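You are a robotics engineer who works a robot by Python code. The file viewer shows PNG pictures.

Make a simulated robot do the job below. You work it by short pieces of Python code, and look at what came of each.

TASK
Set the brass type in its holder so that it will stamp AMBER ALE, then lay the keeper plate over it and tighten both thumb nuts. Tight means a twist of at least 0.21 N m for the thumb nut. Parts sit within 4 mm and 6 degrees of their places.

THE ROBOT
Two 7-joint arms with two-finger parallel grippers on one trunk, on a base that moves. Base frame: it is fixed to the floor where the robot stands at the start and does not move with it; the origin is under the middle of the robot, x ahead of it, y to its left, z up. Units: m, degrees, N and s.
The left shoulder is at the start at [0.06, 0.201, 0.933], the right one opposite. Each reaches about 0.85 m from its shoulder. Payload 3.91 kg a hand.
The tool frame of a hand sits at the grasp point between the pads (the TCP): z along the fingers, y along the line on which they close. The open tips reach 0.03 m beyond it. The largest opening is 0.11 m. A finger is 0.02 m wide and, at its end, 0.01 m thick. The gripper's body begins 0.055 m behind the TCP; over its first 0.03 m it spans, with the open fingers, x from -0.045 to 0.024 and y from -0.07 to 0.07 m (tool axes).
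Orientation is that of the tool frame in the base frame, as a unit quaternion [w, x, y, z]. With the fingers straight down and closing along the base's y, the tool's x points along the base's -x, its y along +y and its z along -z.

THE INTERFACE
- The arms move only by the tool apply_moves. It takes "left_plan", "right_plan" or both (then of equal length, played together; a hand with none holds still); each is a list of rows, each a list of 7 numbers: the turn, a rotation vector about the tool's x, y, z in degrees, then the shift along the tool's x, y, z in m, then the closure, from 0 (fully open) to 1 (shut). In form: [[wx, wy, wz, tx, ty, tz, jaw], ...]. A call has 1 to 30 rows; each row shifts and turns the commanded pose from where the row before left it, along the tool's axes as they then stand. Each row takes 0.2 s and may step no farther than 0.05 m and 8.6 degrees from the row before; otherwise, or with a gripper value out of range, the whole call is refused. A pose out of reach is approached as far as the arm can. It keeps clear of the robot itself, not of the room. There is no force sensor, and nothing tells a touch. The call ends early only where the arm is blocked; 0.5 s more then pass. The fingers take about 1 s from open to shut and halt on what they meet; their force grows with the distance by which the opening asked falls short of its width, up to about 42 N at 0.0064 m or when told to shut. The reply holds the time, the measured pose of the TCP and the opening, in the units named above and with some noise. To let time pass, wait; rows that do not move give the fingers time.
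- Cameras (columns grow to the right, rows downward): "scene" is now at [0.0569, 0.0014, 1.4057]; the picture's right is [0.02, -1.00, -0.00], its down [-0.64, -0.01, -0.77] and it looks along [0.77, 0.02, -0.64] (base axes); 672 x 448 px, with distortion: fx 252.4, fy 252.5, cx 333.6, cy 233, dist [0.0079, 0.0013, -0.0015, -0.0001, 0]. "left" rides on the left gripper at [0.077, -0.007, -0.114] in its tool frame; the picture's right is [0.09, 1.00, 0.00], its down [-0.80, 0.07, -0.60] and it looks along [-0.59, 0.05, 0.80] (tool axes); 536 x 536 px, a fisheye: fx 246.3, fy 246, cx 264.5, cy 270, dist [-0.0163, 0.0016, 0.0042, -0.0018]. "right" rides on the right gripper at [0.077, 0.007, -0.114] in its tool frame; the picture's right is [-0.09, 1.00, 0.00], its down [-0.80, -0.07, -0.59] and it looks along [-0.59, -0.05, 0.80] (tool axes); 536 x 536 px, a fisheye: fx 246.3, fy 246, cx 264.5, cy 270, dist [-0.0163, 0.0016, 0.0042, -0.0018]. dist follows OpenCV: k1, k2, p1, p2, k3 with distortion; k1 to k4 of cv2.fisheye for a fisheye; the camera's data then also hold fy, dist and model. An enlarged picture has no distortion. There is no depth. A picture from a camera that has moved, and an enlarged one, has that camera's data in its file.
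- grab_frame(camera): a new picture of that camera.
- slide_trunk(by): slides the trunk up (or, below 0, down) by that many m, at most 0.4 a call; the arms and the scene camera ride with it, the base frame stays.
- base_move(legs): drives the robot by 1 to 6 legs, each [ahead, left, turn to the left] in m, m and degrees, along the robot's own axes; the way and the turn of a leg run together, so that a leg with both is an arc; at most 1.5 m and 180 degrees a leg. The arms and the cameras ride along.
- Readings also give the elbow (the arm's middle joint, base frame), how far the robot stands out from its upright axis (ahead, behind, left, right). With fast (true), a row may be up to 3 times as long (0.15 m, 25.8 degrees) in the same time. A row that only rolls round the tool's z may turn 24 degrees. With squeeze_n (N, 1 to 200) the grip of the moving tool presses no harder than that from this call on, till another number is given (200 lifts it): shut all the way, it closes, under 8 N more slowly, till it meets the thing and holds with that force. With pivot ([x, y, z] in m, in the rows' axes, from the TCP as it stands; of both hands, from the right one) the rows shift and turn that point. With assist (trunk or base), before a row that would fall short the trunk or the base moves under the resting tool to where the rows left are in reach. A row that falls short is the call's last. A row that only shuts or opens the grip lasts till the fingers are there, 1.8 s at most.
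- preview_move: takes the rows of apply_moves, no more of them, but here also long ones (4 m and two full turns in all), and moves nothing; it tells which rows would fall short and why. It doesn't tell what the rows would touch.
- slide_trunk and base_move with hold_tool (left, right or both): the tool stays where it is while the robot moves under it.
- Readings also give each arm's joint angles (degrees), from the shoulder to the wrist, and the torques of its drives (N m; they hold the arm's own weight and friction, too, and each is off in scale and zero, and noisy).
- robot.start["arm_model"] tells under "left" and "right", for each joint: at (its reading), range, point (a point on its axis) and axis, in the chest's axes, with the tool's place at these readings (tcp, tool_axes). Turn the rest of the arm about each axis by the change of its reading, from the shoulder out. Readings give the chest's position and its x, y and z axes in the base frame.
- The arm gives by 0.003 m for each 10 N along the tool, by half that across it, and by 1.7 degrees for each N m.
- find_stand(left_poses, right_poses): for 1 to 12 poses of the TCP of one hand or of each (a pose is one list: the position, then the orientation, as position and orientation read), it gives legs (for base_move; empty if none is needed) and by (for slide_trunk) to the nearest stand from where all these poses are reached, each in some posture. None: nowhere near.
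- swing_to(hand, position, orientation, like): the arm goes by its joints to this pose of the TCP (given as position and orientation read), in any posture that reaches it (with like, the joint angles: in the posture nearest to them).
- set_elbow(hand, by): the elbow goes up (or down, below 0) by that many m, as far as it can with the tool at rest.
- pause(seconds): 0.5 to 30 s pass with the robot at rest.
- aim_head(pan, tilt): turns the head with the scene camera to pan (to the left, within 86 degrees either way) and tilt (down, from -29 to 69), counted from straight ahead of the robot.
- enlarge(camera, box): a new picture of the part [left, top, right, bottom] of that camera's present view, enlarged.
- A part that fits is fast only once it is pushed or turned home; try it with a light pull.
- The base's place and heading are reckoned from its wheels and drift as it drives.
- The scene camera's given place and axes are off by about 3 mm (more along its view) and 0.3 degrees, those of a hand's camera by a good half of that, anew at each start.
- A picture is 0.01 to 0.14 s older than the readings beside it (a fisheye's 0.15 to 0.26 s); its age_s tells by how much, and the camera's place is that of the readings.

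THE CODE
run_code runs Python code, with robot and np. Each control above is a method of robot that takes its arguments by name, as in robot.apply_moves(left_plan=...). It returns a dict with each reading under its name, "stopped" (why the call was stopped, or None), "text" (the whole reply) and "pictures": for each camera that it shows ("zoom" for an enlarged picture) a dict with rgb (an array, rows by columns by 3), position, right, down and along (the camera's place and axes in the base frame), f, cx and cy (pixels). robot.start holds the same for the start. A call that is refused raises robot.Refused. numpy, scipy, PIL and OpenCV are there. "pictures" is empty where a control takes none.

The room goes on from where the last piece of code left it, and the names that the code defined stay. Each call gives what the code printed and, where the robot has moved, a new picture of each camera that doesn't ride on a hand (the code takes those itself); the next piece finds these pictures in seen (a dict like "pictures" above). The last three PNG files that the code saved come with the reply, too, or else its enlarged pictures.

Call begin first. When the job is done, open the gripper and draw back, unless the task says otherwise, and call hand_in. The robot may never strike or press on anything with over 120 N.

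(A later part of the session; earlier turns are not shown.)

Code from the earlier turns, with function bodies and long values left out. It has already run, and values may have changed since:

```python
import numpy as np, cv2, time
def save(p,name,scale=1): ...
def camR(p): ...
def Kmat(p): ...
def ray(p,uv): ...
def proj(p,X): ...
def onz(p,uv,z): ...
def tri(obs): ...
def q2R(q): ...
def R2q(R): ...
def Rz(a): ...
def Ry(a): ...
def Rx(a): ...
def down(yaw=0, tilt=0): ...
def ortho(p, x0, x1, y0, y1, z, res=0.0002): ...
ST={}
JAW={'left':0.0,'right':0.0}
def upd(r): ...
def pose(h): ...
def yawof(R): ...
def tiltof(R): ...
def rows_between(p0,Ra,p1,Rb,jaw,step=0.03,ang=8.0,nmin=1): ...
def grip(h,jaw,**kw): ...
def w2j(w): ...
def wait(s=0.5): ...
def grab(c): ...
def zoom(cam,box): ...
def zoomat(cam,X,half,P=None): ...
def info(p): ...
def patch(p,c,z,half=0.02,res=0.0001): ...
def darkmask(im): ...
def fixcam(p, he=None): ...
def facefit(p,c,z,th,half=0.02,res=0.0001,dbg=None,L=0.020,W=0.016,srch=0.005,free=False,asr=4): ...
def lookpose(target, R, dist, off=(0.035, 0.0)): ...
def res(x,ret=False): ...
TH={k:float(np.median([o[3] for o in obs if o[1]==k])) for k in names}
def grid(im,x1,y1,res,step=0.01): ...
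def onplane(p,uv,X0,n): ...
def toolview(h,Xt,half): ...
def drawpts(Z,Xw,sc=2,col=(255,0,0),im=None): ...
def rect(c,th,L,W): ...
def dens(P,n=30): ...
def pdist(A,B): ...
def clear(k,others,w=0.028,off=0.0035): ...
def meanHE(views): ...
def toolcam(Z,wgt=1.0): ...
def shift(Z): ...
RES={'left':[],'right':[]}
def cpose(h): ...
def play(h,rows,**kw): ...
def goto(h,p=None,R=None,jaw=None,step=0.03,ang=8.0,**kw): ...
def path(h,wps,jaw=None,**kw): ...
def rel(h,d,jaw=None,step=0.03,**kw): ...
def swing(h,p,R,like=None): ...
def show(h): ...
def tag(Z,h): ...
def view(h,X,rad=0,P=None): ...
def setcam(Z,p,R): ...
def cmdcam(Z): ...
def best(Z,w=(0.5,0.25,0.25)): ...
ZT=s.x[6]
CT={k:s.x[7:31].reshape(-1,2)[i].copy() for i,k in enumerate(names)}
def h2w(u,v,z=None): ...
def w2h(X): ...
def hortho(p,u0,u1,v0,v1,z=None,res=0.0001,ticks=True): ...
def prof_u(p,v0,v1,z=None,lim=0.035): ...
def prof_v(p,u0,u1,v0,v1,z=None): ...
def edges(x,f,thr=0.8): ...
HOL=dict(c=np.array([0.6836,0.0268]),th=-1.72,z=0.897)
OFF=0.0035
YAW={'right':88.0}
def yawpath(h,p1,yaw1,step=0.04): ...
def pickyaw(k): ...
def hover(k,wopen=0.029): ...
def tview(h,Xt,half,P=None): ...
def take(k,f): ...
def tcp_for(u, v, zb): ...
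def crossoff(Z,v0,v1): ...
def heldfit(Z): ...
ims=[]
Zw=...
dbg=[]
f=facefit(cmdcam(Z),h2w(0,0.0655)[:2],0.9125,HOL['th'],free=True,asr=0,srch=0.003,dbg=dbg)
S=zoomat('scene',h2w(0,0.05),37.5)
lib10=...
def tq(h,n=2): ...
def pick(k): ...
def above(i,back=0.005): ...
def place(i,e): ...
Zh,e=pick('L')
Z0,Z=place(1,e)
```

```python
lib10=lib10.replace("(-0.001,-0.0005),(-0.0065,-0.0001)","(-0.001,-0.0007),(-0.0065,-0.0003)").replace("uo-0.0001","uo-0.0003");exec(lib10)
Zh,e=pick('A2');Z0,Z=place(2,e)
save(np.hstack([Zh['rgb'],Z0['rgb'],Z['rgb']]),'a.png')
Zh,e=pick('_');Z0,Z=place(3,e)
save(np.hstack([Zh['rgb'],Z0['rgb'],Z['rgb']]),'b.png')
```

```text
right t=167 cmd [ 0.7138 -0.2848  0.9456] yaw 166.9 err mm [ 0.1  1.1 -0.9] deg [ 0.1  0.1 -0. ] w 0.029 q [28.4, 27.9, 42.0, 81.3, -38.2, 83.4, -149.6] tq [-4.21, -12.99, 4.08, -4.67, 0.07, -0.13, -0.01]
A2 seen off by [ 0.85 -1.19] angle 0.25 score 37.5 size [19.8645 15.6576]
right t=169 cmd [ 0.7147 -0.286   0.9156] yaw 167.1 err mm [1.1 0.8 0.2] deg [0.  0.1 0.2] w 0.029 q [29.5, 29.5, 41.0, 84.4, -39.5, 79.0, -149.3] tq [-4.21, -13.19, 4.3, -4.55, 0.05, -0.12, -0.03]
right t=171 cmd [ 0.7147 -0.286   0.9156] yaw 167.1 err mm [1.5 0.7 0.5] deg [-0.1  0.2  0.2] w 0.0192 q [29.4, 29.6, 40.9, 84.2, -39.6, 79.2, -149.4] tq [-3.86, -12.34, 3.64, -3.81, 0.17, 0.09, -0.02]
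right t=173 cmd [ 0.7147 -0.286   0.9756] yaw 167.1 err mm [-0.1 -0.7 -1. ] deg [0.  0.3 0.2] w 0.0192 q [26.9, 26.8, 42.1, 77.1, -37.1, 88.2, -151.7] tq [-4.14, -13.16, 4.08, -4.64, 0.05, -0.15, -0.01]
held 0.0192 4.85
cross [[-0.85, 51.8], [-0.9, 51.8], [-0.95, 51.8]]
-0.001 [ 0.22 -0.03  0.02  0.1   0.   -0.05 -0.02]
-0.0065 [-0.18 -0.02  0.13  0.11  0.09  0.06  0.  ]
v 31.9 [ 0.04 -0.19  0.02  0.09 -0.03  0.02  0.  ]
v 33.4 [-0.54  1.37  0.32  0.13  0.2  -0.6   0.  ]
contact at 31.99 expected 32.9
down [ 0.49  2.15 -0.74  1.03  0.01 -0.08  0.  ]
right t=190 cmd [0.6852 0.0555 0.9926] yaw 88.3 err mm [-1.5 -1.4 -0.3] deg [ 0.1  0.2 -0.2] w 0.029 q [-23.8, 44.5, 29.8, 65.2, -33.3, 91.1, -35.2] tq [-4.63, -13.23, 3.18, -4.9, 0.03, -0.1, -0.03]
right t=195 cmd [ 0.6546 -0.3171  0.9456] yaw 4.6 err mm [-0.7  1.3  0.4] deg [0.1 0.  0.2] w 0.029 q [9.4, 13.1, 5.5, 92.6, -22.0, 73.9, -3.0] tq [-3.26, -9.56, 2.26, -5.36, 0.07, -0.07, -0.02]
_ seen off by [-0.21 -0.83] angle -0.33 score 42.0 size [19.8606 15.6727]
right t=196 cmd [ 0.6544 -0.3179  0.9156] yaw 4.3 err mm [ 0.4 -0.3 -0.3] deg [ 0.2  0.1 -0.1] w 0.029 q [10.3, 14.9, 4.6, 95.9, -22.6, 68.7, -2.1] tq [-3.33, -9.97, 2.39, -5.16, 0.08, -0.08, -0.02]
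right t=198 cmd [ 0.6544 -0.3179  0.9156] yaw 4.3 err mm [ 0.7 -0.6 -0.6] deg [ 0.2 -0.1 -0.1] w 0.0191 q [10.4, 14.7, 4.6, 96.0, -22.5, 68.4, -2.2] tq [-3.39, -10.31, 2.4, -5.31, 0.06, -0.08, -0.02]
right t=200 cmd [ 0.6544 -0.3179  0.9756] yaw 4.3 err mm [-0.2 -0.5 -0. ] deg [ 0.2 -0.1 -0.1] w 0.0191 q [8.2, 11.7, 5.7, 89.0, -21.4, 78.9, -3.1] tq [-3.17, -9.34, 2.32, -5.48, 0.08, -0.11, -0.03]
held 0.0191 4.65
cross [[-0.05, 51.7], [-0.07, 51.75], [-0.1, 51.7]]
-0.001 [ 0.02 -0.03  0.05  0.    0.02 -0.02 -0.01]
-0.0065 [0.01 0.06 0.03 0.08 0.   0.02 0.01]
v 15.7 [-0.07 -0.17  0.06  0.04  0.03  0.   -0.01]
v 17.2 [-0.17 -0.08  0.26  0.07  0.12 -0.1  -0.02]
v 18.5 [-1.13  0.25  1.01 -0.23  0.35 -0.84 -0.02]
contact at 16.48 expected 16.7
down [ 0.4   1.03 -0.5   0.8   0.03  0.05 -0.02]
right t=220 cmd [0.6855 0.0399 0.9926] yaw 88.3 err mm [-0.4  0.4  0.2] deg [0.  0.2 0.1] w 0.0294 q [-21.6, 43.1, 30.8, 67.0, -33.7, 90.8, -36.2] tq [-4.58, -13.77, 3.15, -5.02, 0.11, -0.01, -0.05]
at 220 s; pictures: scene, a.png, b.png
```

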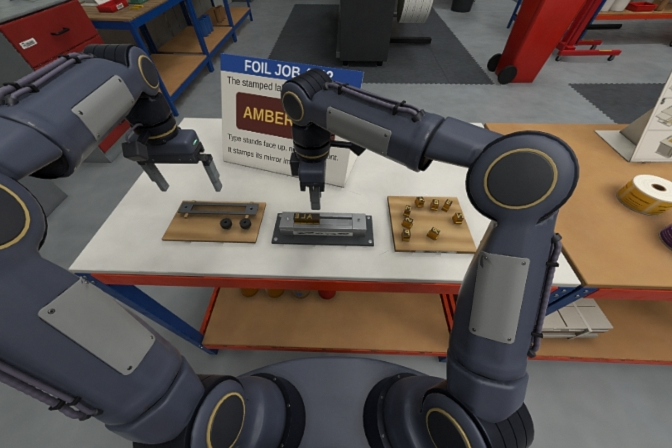

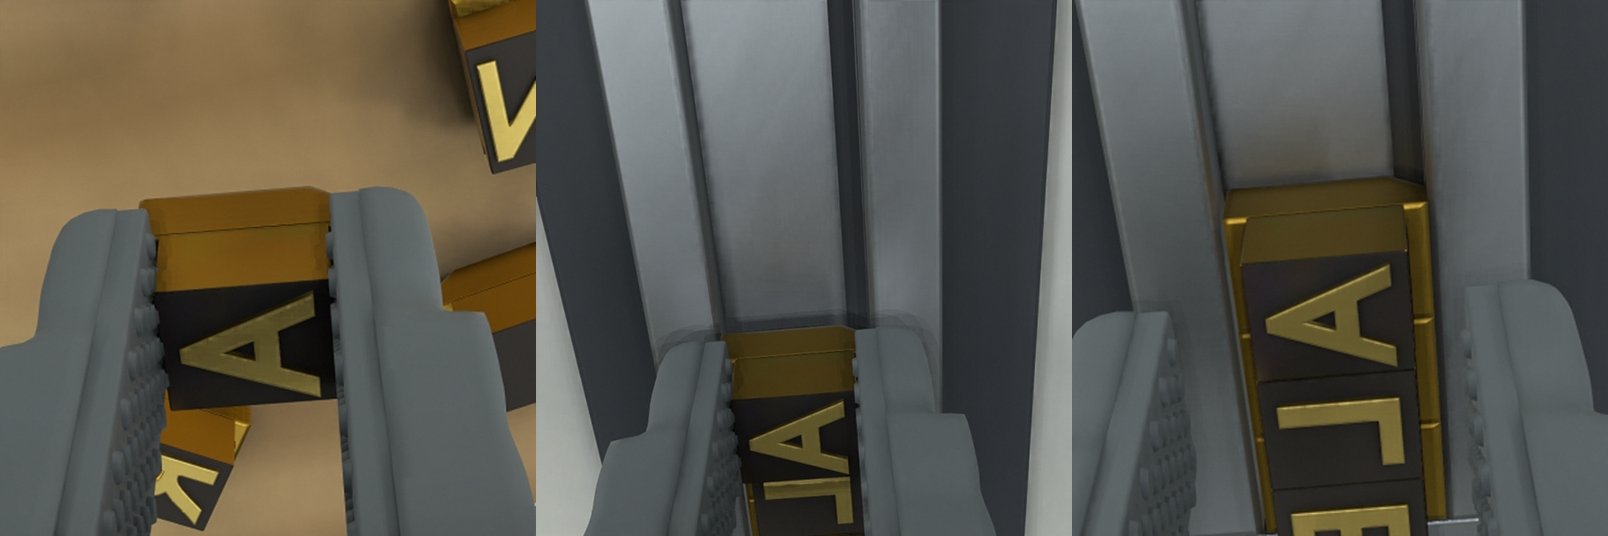

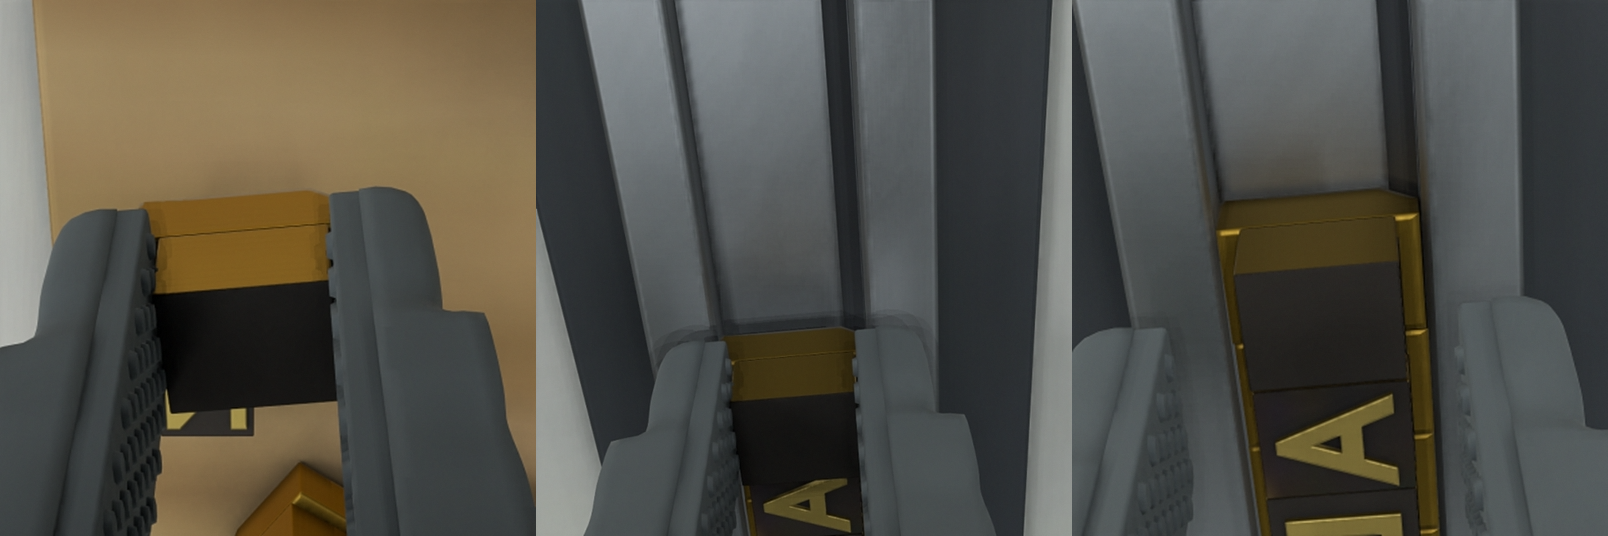

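```python
Zh,e=pick('R');Z0,Z=place(4,e)
save(np.hstack([Zh['rgb'],Z0['rgb'],Z['rgb']]),'a.png')
Z,f,d=hover('E2',0.027)
Zb=view('right',[*((CT['E2']+CT['B'])/2),ZT],0.04);c=cmdcam(Zb)
yaw=YAW['right'];a=np.radians(TH['E2']);u=np.array([np.cos(a),np.sin(a)]);ctr=f[0]+down(yaw)[:2,0]*OFF
im=cv2.resize(Zb['rgb'],None,fx=2,fy=2,interpolation=cv2.INTER_CUBIC)
for sg in(1,-1):
    Q=rect(ctr+sg*u*(0.0135+0.0055),TH['E2'],0.011,0.02)
    cv2.polylines(im,[(proj(c,np.c_[Q,[ZT]*4])*2).astype(np.int32)],True,(255,0,0),1)
save(im,'b.png')
```

```text
right t=224 cmd [ 0.6557 -0.253   0.9456] yaw 141.2 err mm [-0.7  0.8  0.4] deg [-0.3 -0.   0. ] w 0.0294 q [24.1, 16.9, 35.5, 95.2, -30.5, 76.9, -122.1] tq [-3.29, -10.72, 3.05, -4.93, 0.05, -0.1, -0.03]
R seen off by [ 0.53 -0.43] angle 0.11 score 39.8 size [19.9094 15.6672]
right t=225 cmd [ 0.6563 -0.2534  0.9156] yaw 141.3 err mm [-1.  -0.1  0.4] deg [-0.3 -0.  -0.1] w 0.0294 q [26.2, 19.0, 36.3, 98.6, -32.8, 72.4, -120.5] tq [-3.48, -10.79, 3.35, -4.8, 0.05, -0.12, -0.02]
right t=227 cmd [ 0.6563 -0.2534  0.9156] yaw 141.3 err mm [ 0.5 -0.6  0.9] deg [-0.2  0.2 -0.1] w 0.0192 q [26.1, 19.1, 36.3, 98.4, -32.9, 72.7, -120.4] tq [-3.18, -10.13, 2.98, -3.94, 0.18, 0.08, -0.01]
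right t=228 cmd [ 0.6563 -0.2534  0.9756] yaw 141.3 err mm [1.9 0.5 0.1] deg [-0.1  0.3 -0.1] w 0.0192 q [24.2, 16.0, 37.6, 91.1, -29.7, 82.3, -122.9] tq [-3.27, -10.32, 3.32, -5.16, 0.03, -0.15, -0.01]
held 0.0192 5.45
cross [[-0.25, 51.6], [-0.3, 51.6], [-0.35, 51.6]]
-0.001 [-0.08 -0.01  0.   -0.02  0.   -0.02 -0.01]
-0.0065 [-0.13  0.05  0.12  0.09  0.   -0.01 -0.01]
v 0.5 [-0.28 -0.03  0.24 -0.15  0.06 -0.18 -0.01]
v 2.0 [-1.    0.48  0.94 -0.17  0.37 -0.66 -0.01]
contact at 0.32 expected 1.5
down [ 0.57  1.1  -0.59  0.82  0.    0.12 -0.02]
right t=246 cmd [0.6848 0.0238 0.9926] yaw 88.3 err mm [-1.9 -1.9  0.2] deg [-0.1 -0.2  0.4] w 0.0293 q [-19.9, 40.8, 30.2, 69.6, -33.0, 89.9, -37.7] tq [-5.0, -12.74, 3.34, -5.26, 0.03, -0.08, 0.03]
right t=254 cmd [ 0.7526 -0.308   0.9456] yaw -126.6 err mm [-0.1 -1.5  0.6] deg [-0.2  0.1 -0.2] w 0.0275 q [-6.3, 30.1, -14.9, 70.0, -13.0, 78.7, 122.4] tq [-4.69, -12.48, 1.29, -5.71, 0.08, -0.12, -0.01]
E2 seen off by [0.9  1.75] angle 0.01 score 44.4 size [19.6471 15.4813]
at 254 s; pictures: scene, a.png, b.png
```

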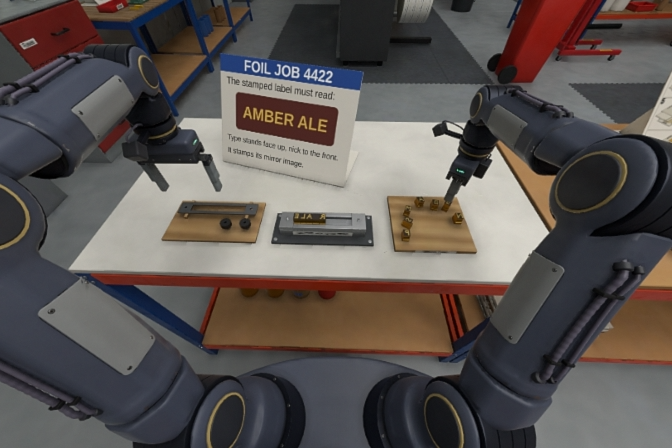

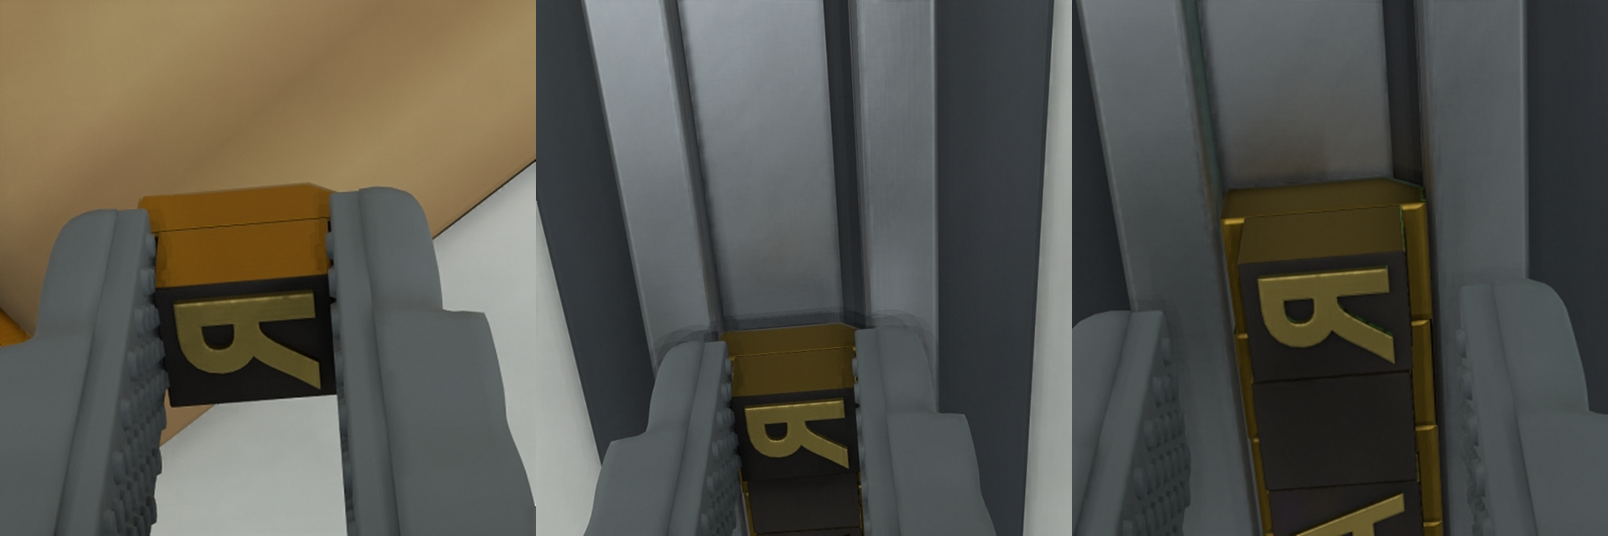

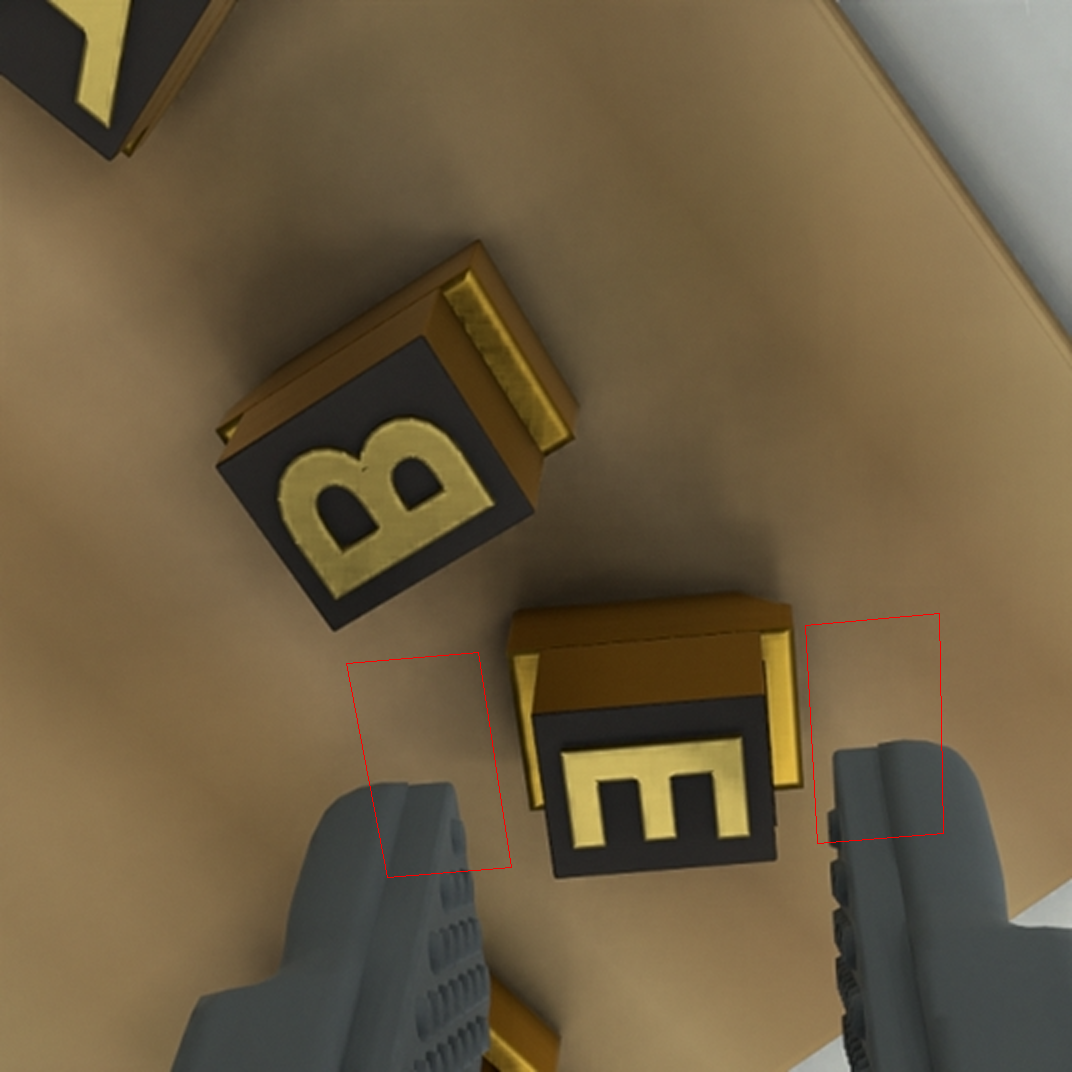

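```python
Zs=take('E2',f);w=ST['right_gripper_width'];e=heldfit(Zs[2]);print('held',w,e*1e3)
assert 0.0185<w<0.0202 and 0.0035<e<0.0068
Z0,Z=place(5,e-0.0005)
save(np.hstack([Zs[0]['rgb'],Zs[2]['rgb'],Z['rgb']]),'a.png')
Zh,e=pick('B');Z0,Z=place(6,e-0.0005)
save(np.hstack([Zh['rgb'],Z0['rgb'],Z['rgb']]),'b.png')
```

```text
right t=256 cmd [ 0.7535 -0.3063  0.9156] yaw -126.6 err mm [-0.1  0.2  1.3] deg [-0.2  0.1 -0.2] w 0.0275 q [-5.7, 31.4, -15.1, 73.3, -12.8, 74.0, 122.8] tq [-4.75, -12.51, 1.19, -5.6, 0.09, -0.13, -0.02]
right t=258 cmd [ 0.7535 -0.3063  0.9156] yaw -126.6 err mm [-0.1  0.3  1.6] deg [-0.3  0.3 -0.1] w 0.0196 q [-5.8, 31.5, -15.1, 73.1, -12.8, 74.2, 122.8] tq [-4.59, -11.67, 1.11, -4.72, 0.16, -0.06, 0.0]
right t=260 cmd [ 0.7535 -0.3063  0.9756] yaw -126.6 err mm [-0.2  1.3  1.1] deg [-0.3  0.3 -0.2] w 0.0196 q [-7.8, 29.6, -15.2, 65.6, -12.8, 84.1, 122.4] tq [-4.86, -12.37, 1.2, -5.97, 0.08, -0.15, -0.01]
held 0.0196 4.2500000000006946
cross [[0.08, 51.35], [0.08, 51.25], [0.08, 51.25]]
-0.001 [-0.01 -0.04  0.06  0.05  0.    0.01 -0.01]
-0.0065 [-0.09 -0.04  0.02  0.07  0.02  0.   -0.01]
v -17.2 [ 0.07  1.17 -0.12  0.81  0.12 -0.11  0.02]
v -15.7 [-0.78  1.72  0.54  0.51  0.38 -0.66  0.  ]
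contact at -17.39 expected -16.2
down [-0.11  2.29 -0.18  1.05  0.23 -0.38 -0.02]
right t=281 cmd [0.6847 0.0061 0.9926] yaw 88.3 err mm [ 0.2 -0.7  1.9] deg [ 0.2 -0.1 -0.1] w 0.0295 q [-17.5, 38.7, 31.0, 71.8, -32.9, 89.5, -38.6] tq [-4.28, -12.17, 3.13, -5.0, 0.02, -0.02, -0.06]
right t=284 cmd [ 0.7508 -0.2802  0.9456] yaw 78.6 err mm [-0.4  0.3  1.8] deg [-0.3  0.2  0.2] w 0.0295 q [14.7, 31.1, 24.7, 71.6, -32.8, 83.7, -67.1] tq [-4.88, -13.91, 3.41, -5.05, 0.05, -0.08, 0.0]
B seen off by [-0.25 -0.79] angle -0.38 score 36.6 size [19.6893 15.5042]
right t=286 cmd [ 0.7505 -0.281   0.9156] yaw 78.3 err mm [ 1.4 -0.4  1.4] deg [-0.2  0.3  0.1] w 0.0295 q [15.8, 32.3, 23.8, 75.2, -33.3, 79.0, -65.9] tq [-4.75, -14.03, 3.45, -4.83, 0.03, -0.09, -0.02]
right t=288 cmd [ 0.7505 -0.281   0.9156] yaw 78.3 err mm [ 0.6 -0.9  2.2] deg [-0.2  0.   0.1] w 0.0192 q [15.9, 32.1, 23.8, 75.5, -33.3, 78.6, -65.8] tq [-4.85, -14.2, 3.52, -5.06, 0.04, -0.1, -0.01]
right t=290 cmd [ 0.7505 -0.281   0.9756] yaw 78.3 err mm [-0.9  0.5  2.1] deg [-0.2  0.  -0. ] w 0.0192 q [13.0, 30.0, 24.4, 67.9, -32.0, 88.0, -67.5] tq [-4.72, -13.7, 3.21, -5.06, 0.04, -0.12, -0.01]
held 0.0192 4.45
cross [[-1.02, 50.65], [-1.12, 50.85], [-0.9, 51.3]]
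-0.001 [ 0.03 -0.08 -0.02  0.1  -0.02  0.01  0.  ]
-0.0065 [ 0.13 -0.3  -0.01  0.16  0.02 -0.02 -0.01]
v -33.0 [-0.09  0.13  0.04  0.05  0.    0.03  0.01]
v -31.5 [-1.01  0.72  0.78 -0.08  0.32 -0.51  0.03]
contact at -32.84 expected -32.0
down [-0.06  0.26 -0.07  0.   -0.01  0.05  0.01]
right t=306 cmd [ 0.6831 -0.0093  0.9926] yaw 88.3 err mm [-0.5  1.1  2.8] deg [-0.3  0.2 -0.1] w 0.0291 q [-16.3, 37.1, 30.3, 73.1, -32.2, 89.6, -40.0] tq [-4.4, -12.27, 3.18, -4.72, 0.03, -0.09, 0.02]
at 306 s; pictures: scene, a.png, b.png
```

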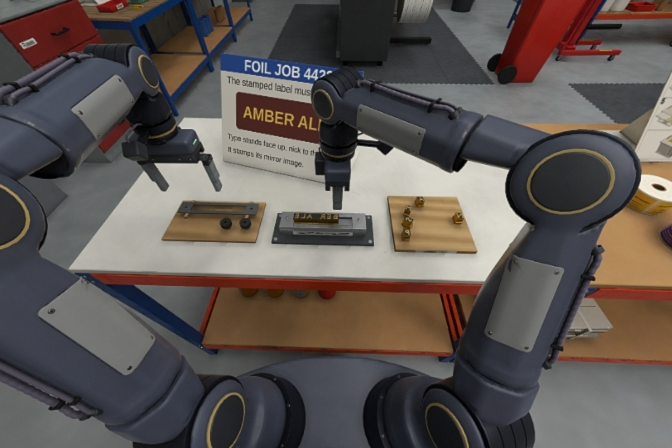

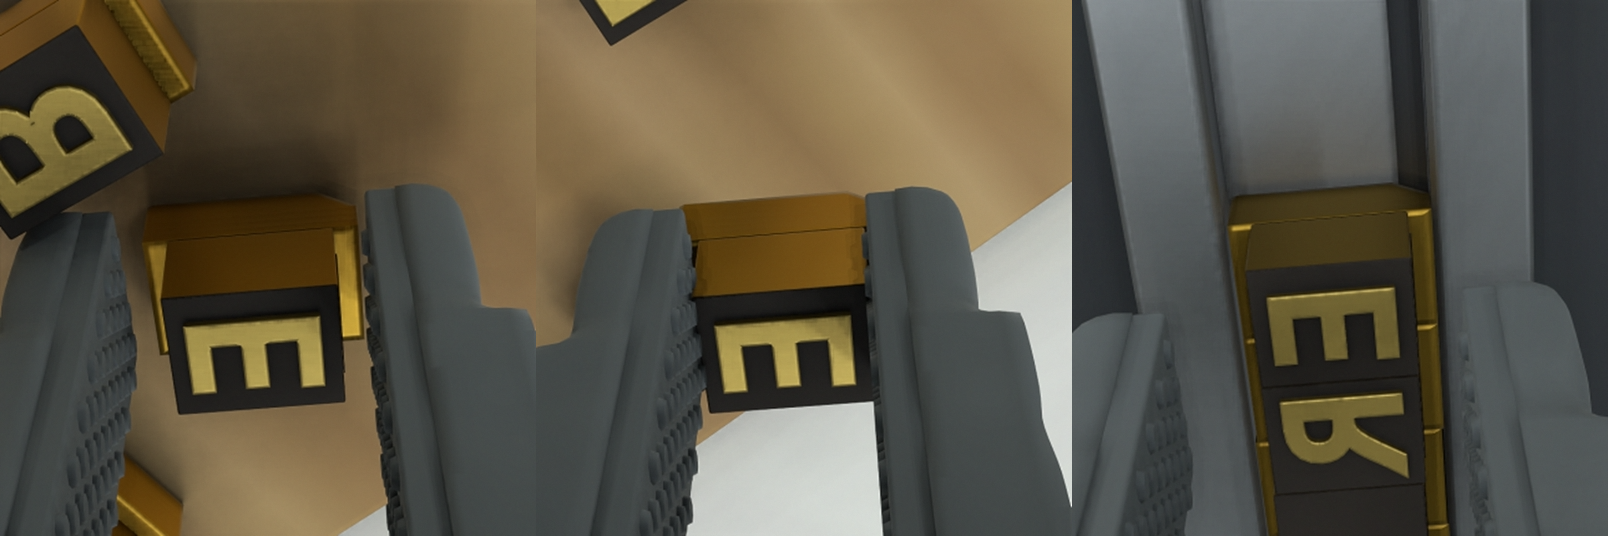

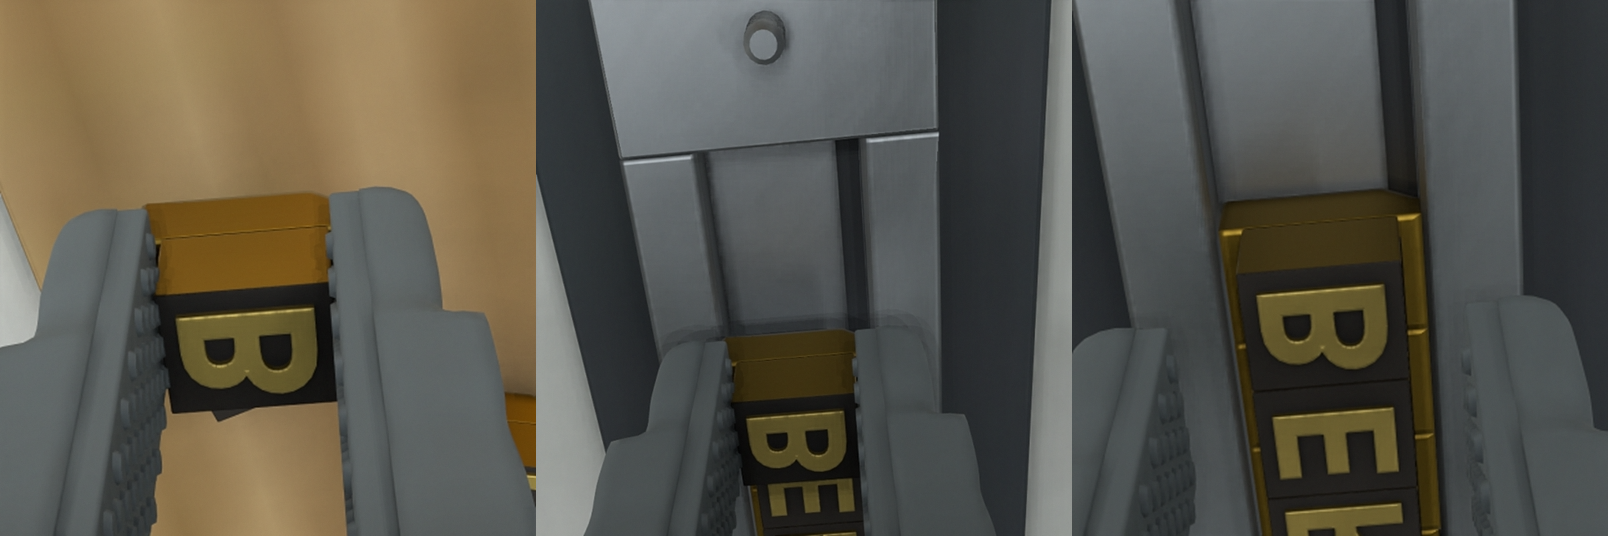

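```python
print(np.array(RES['right'][-60:]).reshape(-1,6,6).mean(1).round(2))
goto('right',[0.70,-0.15,1.0],None)
swing('right',[0.72,-0.19,0.99],down(70),like=[5,26,24,78,-30,85,-45]);YAW['right']=70;show('right')
Zh,e=pick('M');Z0,Z=place(7,e-0.0005)
save(np.hstack([Zh['rgb'],Z0['rgb'],Z['rgb']]),'a.png')
goto('right',h2w(0,0.005,0.975));wait(0.5)
Zg=view('right',h2w(0,-0.06),0.035);c=cmdcam(Zg)
save(np.vstack([hortho(c,-0.03,0.03,-0.1,-0.03,0.8985),hortho(c,-0.03,0.03,-0.1,-0.03,0.9125)]),'b.png')
print([(float(a),b) for a,b in edges(*prof_v(c,0.0108,0.012,-0.1,-0.03,0.8985),1)])
print([(float(a),b) for a,b in edges(*prof_v(c,-0.005,0.005,-0.1,-0.03,0.8985),1)])
```

```text
[[-0.19  0.08 -0.03  0.2  -0.01  0.05]
 [-0.05 -0.23 -0.48  0.03 -0.    0.05]
 [-0.65  0.28 -0.26 -0.09  0.06  0.02]
 [ 0.16  1.04  0.27 -0.06 -0.04  0.19]
 [-0.67 -0.37 -0.07 -0.08 -0.16  0.37]
 [-0.18 -0.14  1.49 -0.12  0.13 -0.06]
 [-0.43 -0.08  1.72  0.19 -0.08 -0.06]
 [ 0.37 -0.12  1.99  0.    0.11  0.06]
 [ 0.21  0.58  2.92 -0.13  0.2  -0.04]
 [ 0.04  0.11  2.37 -0.28  0.18 -0.09]]
right t=309 cmd [ 0.72 -0.19  0.99] yaw 70.0 err mm [-1.1 -0.9  0.4] deg [ 0.   0.2 -0. ] w 0.0291 q [2.4, 27.1, 23.5, 75.6, -29.4, 87.0, -47.1] tq [-4.1, -12.02, 3.0, -4.95, 0.06, -0.22, 0.03]
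right t=311 cmd [ 0.7282 -0.202   0.9456] yaw 66.2 err mm [ 1.1 -1.  -0.2] deg [-0.1  0.1  0.3] w 0.0291 q [4.7, 29.2, 21.4, 79.5, -30.2, 80.2, -44.7] tq [-4.56, -12.74, 3.12, -5.01, 0.05, -0.09, -0.02]
M seen off by [0.34 0.3 ] angle -0.33 score 37.1 size [19.9876 15.805 ]
right t=312 cmd [ 0.7285 -0.2017  0.9156] yaw 65.9 err mm [-0.3  0.2  0.9] deg [-0.   0.3  0.1] w 0.0291 q [5.5, 30.6, 20.5, 82.7, -31.0, 75.6, -43.5] tq [-4.61, -12.88, 3.37, -4.87, 0.05, -0.06, -0.03]
right t=314 cmd [ 0.7285 -0.2017  0.9156] yaw 65.9 err mm [ 2.2 -1.6 -0.3] deg [-0.2  0.   0.1] w 0.0192 q [5.4, 30.5, 20.5, 82.8, -31.0, 75.5, -43.4] tq [-4.62, -13.02, 3.33, -4.98, 0.05, -0.13, -0.03]
right t=316 cmd [ 0.7285 -0.2017  0.9756] yaw 65.9 err mm [ 0.4 -1.1  1.2] deg [-0.2  0.   0.1] w 0.0192 q [3.0, 28.1, 21.4, 75.6, -29.3, 84.9, -45.1] tq [-4.53, -12.46, 3.2, -5.31, 0.06, -0.11, -0.01]
held 0.0192 4.85
cross [[-0.7, 52.4], [-0.72, 52.35], [-0.82, 52.35]]
-0.001 [ 0.08  0.04 -0.1   0.04  0.   -0.01  0.01]
-0.0065 [ 0.1  -0.02  0.01  0.07  0.04  0.03  0.  ]
v -48.6 [-0.19 -0.18  0.06  0.15  0.01  0.    0.  ]
v -47.1 [-0.09 -0.22  0.1   0.07  0.05  0.    0.02]
v -45.8 [-1.09  0.43  0.92 -0.01  0.38 -0.53 -0.02]
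contact at -47.25 expected -47.6
down [-0.47  1.5   0.26  0.63  0.31 -0.4  -0.02]
right t=333 cmd [ 0.683  -0.0238  0.9926] yaw 88.3 err mm [-0.2 -0.3  1.3] deg [0.  0.2 0.1] w 0.029 q [-14.8, 35.2, 29.1, 75.2, -31.1, 88.2, -42.0] tq [-3.95, -12.53, 3.35, -5.18, 0.11, -0.05, -0.06]
[(-36.85, 3.2), (-37.35, -4.4), (-38.35, 4.0), (-52.15, 3.8), (-52.9, 7.3), (-53.35, -13.2), (-54.25, -1.3), (-54.65, 15.7), (-69.95, -1.1), (-70.85, -1.4), (-71.35, -1.2), (-71.95, -8.2), (-72.45, 21.1)]
[(-31.45, 6.0), (-31.85, -20.0), (-32.3, 1.2), (-34.7, -3.7), (-35.05, 3.1), (-35.55, -1.2), (-36.15, 13.5), (-36.55, -1.1), (-38.65, 1.2), (-39.05, -14.7), (-39.45, 1.8), (-47.2, -2.5), (-47.6, 18.2), (-47.95, -1.5), (-50.3, 4.3), (-50.65, -20.1), (-52.15, 4.1), (-53.55, -1.0), (-54.3, -2.1), (-54.7, 15.7), (-71.35, -1.8), (-71.95, -10.2), (-72.45, 22.6), (-86.1, -3.3), (-87.75, 4.3), (-91.75, -2.9), (-92.65, 5.0)]
at 335 s; pictures: scene, a.png, b.png
```

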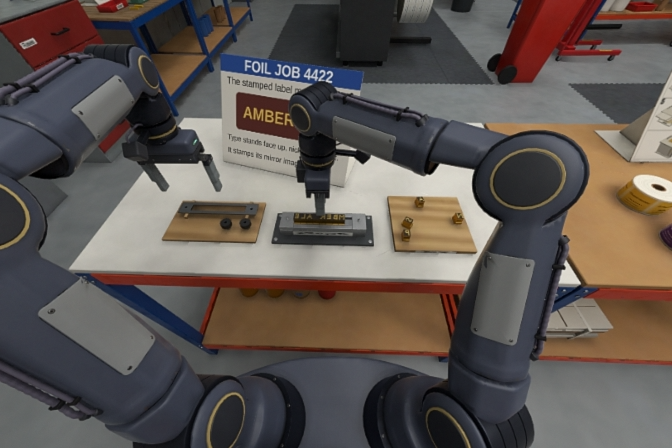

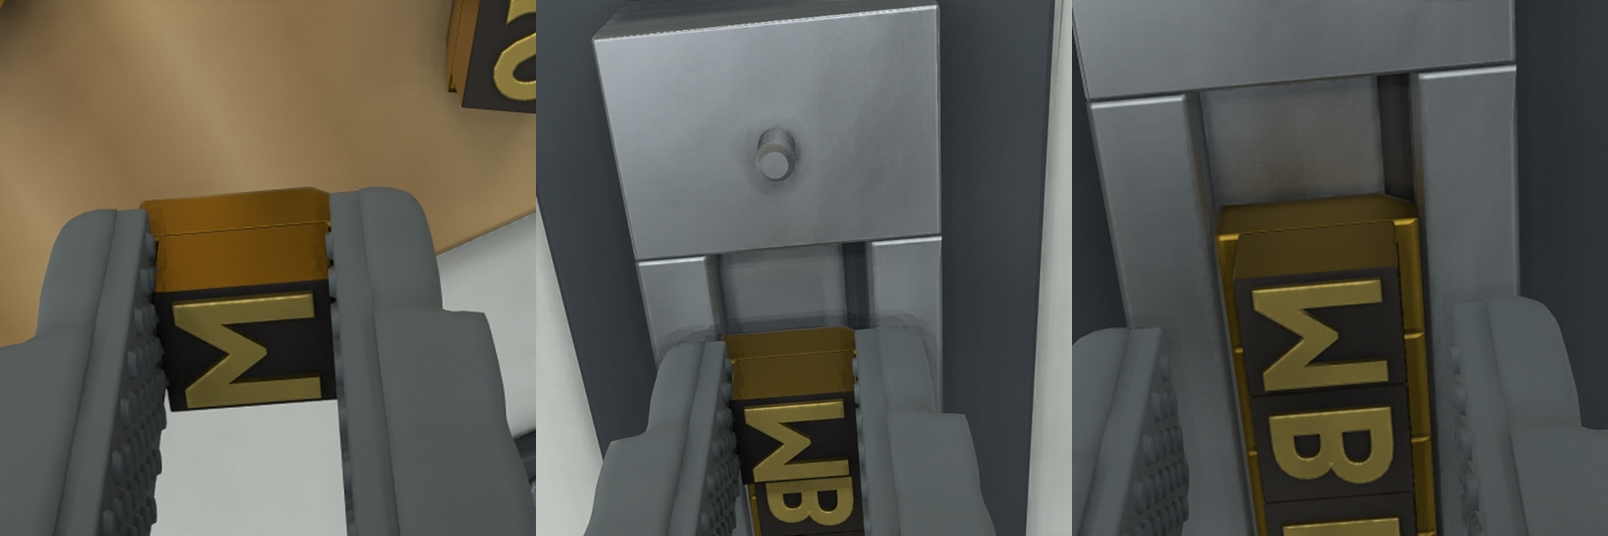

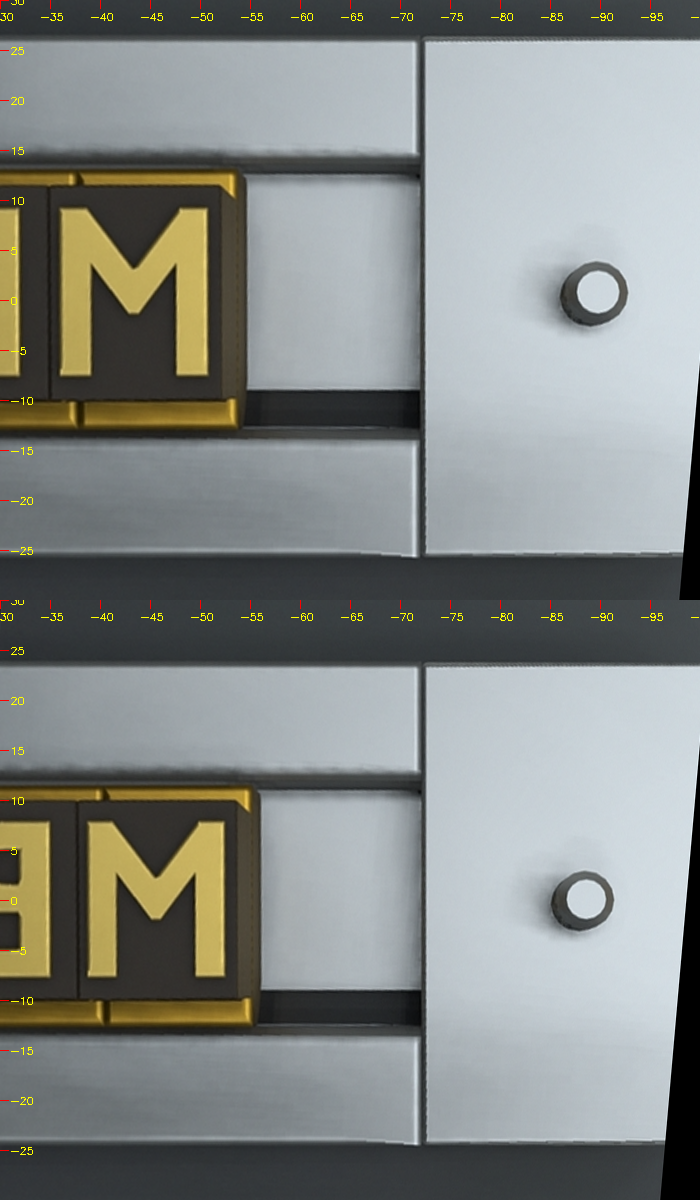

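```python
goto('right',[0.70,-0.15,1.0],None)
swing('right',[0.74,-0.22,0.99],down(90),like=[10,30,26,74,-31,86,-65]);YAW['right']=90;show('right')
Zh,e=pick('A1')
v,uo,t0,Z0=above(8,0.004)
goto('right',tcp_for(uo-0.0004,v,HOL['z']+0.004),None);t0=tq('right')
Z=tview('right',[0.012,0,0.04],45);save(Z,'a.png',2);c=cmdcam(Z)
print(v,[(float(a),b) for a,b in edges(*prof_v(c,0.018,0.023,-0.115,-0.06,0.8985),1)])
print([(float(a),b) for a,b in edges(*prof_v(c,-0.005,0.005,-0.085,-0.06,Z['cmd'][0][2]-0.044),1)])
```

```text
right t=338 cmd [ 0.74 -0.22  0.99] yaw 90.0 err mm [-0.3 -0.3  1.1] deg [ 0.1  0.1 -0.2] w 0.029 q [8.5, 30.0, 28.8, 70.6, -33.1, 89.4, -70.0] tq [-4.73, -12.56, 3.42, -5.14, -0.01, -0.05, 0.02]
right t=340 cmd [ 0.7636 -0.2417  0.9456] yaw 98.2 err mm [-0.8  0.8  0.7] deg [-0.   0.3 -0.2] w 0.029 q [12.0, 34.9, 28.4, 69.8, -35.5, 85.0, -80.5] tq [-5.04, -14.19, 3.71, -4.85, 0.04, -0.1, -0.02]
A1 seen off by [ 0.64 -0.79] angle 0.13 score 39.9 size [19.9743 15.6755]
right t=342 cmd [ 0.7643 -0.2425  0.9156] yaw 98.3 err mm [-0.4  0.3  1.7] deg [-0.   0.3 -0.3] w 0.029 q [13.2, 36.1, 27.6, 72.9, -36.1, 80.7, -79.9] tq [-5.06, -14.57, 3.7, -4.83, 0.03, -0.11, -0.01]
right t=343 cmd [ 0.7643 -0.2425  0.9156] yaw 98.3 err mm [-0.6  0.6  1.4] deg [-0.1  0.1 -0. ] w 0.0193 q [13.2, 36.0, 27.6, 73.1, -36.1, 80.4, -79.9] tq [-5.14, -14.6, 3.88, -4.83, 0.05, -0.12, -0.02]
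right t=345 cmd [ 0.7643 -0.2425  0.9756] yaw 98.3 err mm [-1.1  0.9  0.8] deg [-0.1  0.1 -0. ] w 0.0193 q [10.4, 33.8, 28.2, 65.9, -34.7, 89.4, -81.8] tq [-5.01, -14.27, 3.51, -4.99, 0.04, -0.13, 0.01]
held 0.0193 4.4
cross [[-0.47, 52.55], [-0.55, 52.4], [-0.6, 52.3]]
-0.06680000000000001 [(-71.9, 3.9), (-72.5, -8.6), (-73.2, 1.9), (-107.0, 8.9), (-107.35, -14.3), (-107.75, -1.9), (-109.9, -1.2), (-110.35, -2.0)]
[(-61.4, 3.9), (-69.3, -1.7), (-69.55, 3.2), (-69.8, -2.1), (-74.2, 1.1), (-74.5, -1.1)]
at 351 s; pictures: scene, a.png
```

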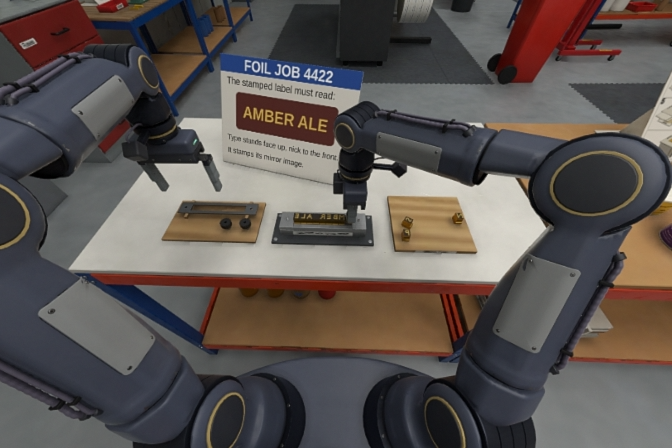

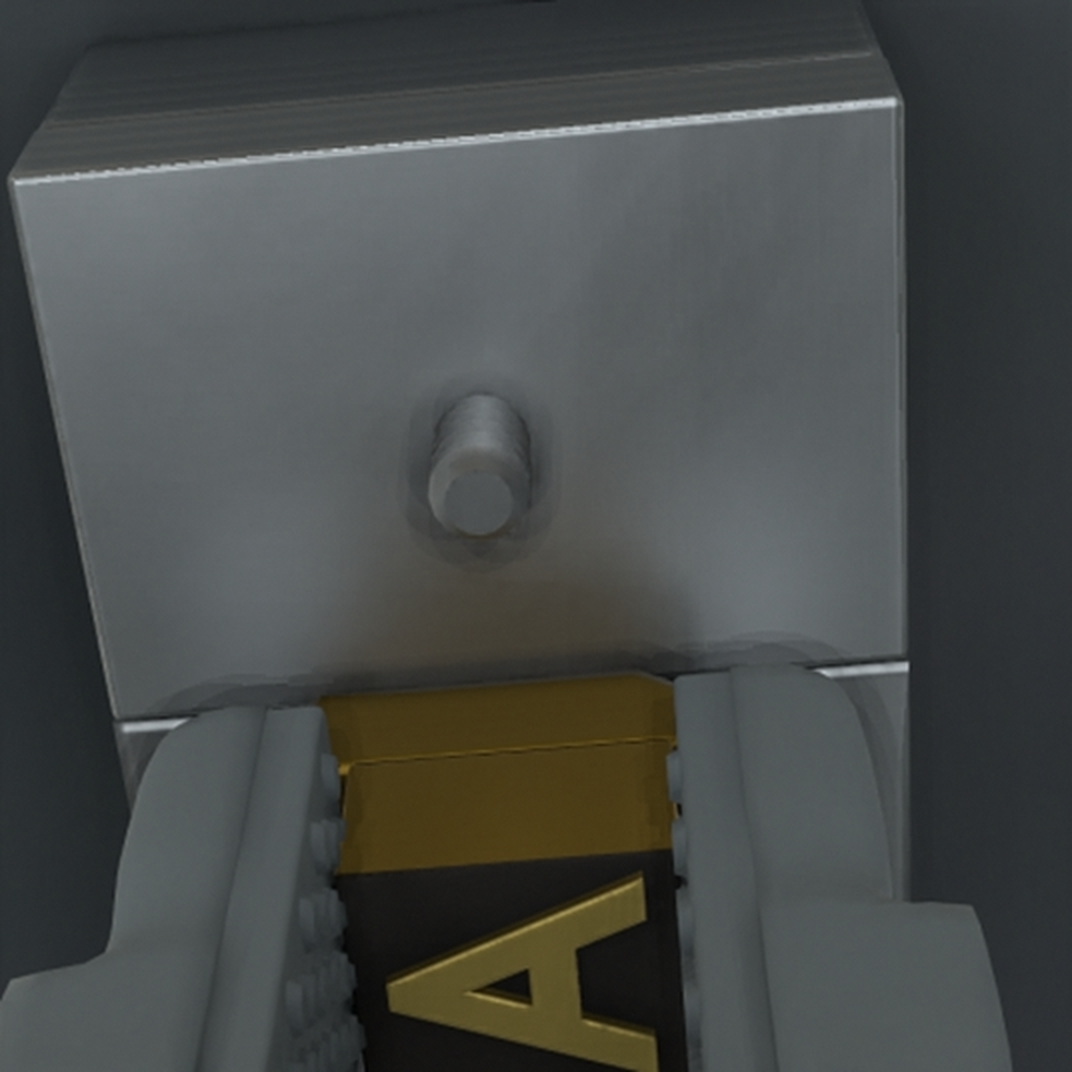

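```python
v=-0.0639;ims=[]
for dz in[0.004,0.001,-0.001,-0.004,-0.007]:
    goto('right',tcp_for(uo-0.0004,v,HOL['z']+dz),None,step=0.002);t=tq('right');print(dz,(t-t0).round(2))
    Z=tview('right',[0.010,0,0.04],35);ims.append(Z['rgb'])
    if t[1]-t0[1]>1.0 and t[3]-t0[3]>0.5: print('contact');break
save(np.hstack([ims[0],ims[min(2,len(ims)-1)],ims[-1]]),'a.png')
```

```text
0.004 [-0.31 -0.02  0.34  0.07  0.1  -0.09 -0.03]
0.001 [-0.53  0.14  0.58 -0.11  0.17 -0.29 -0.02]
-0.001 [-0.6  -0.11  0.76 -0.13  0.18 -0.39 -0.02]
-0.004 [-0.65  0.19  0.68  0.13  0.28 -0.29 -0.03]
-0.007 [-0.61  0.29  0.65  0.21  0.28 -0.29 -0.02]
at 360 s; pictures: scene, a.png
```

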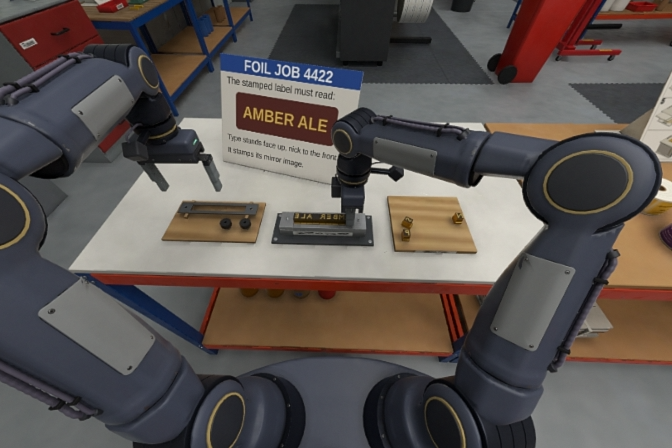

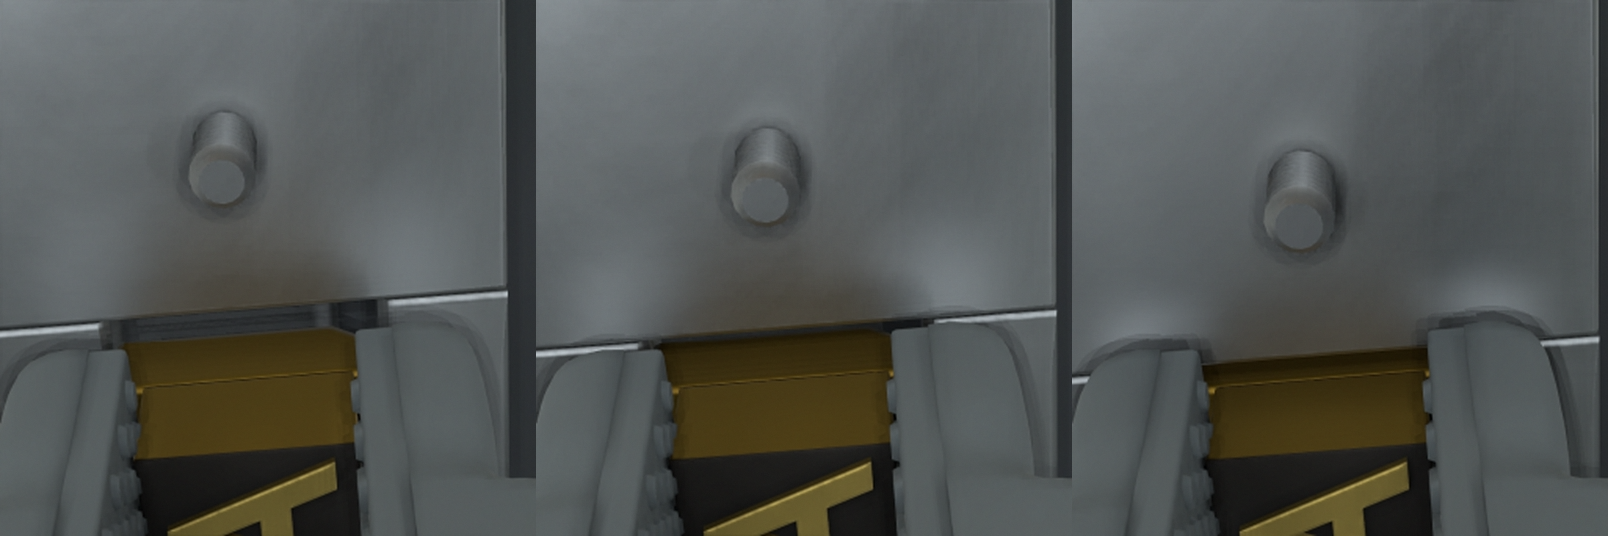

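```python
goto('right',tcp_for(uo-0.0004,-0.0645,HOL['z']-0.0086),None,step=0.002);print((tq('right')-t0).round(2))
grip('right',w2j(0.029));wait(0.5)
p=cpose('right')[0];path('right',[(p+[0,0,0.015],None,0.005),(p+[0,0,0.06],None,0.015)])
JAW['right']=0.0
yawpath('right',[0.70,0.027,0.99],0);wait(0.5)
Za=view('right',h2w([-0.025,0.025,-0.025,0.025],[-0.095,-0.095,0.095,0.095],0.91));c=cmdcam(Za)
save(hortho(c,-0.035,0.035,-0.11,0.11,0.9125,0.00016),'a.png')
yawpath('right',[0.68,-0.22,1.04],0)
S=zoomat('scene',h2w(0,0.0),37.5);save(S,'c.png',2)
```

```text
[ 0.61  0.72 -0.63  0.77 -0.08  0.2  -0.02]
at 370 s; pictures: scene, a.png, c.png
```

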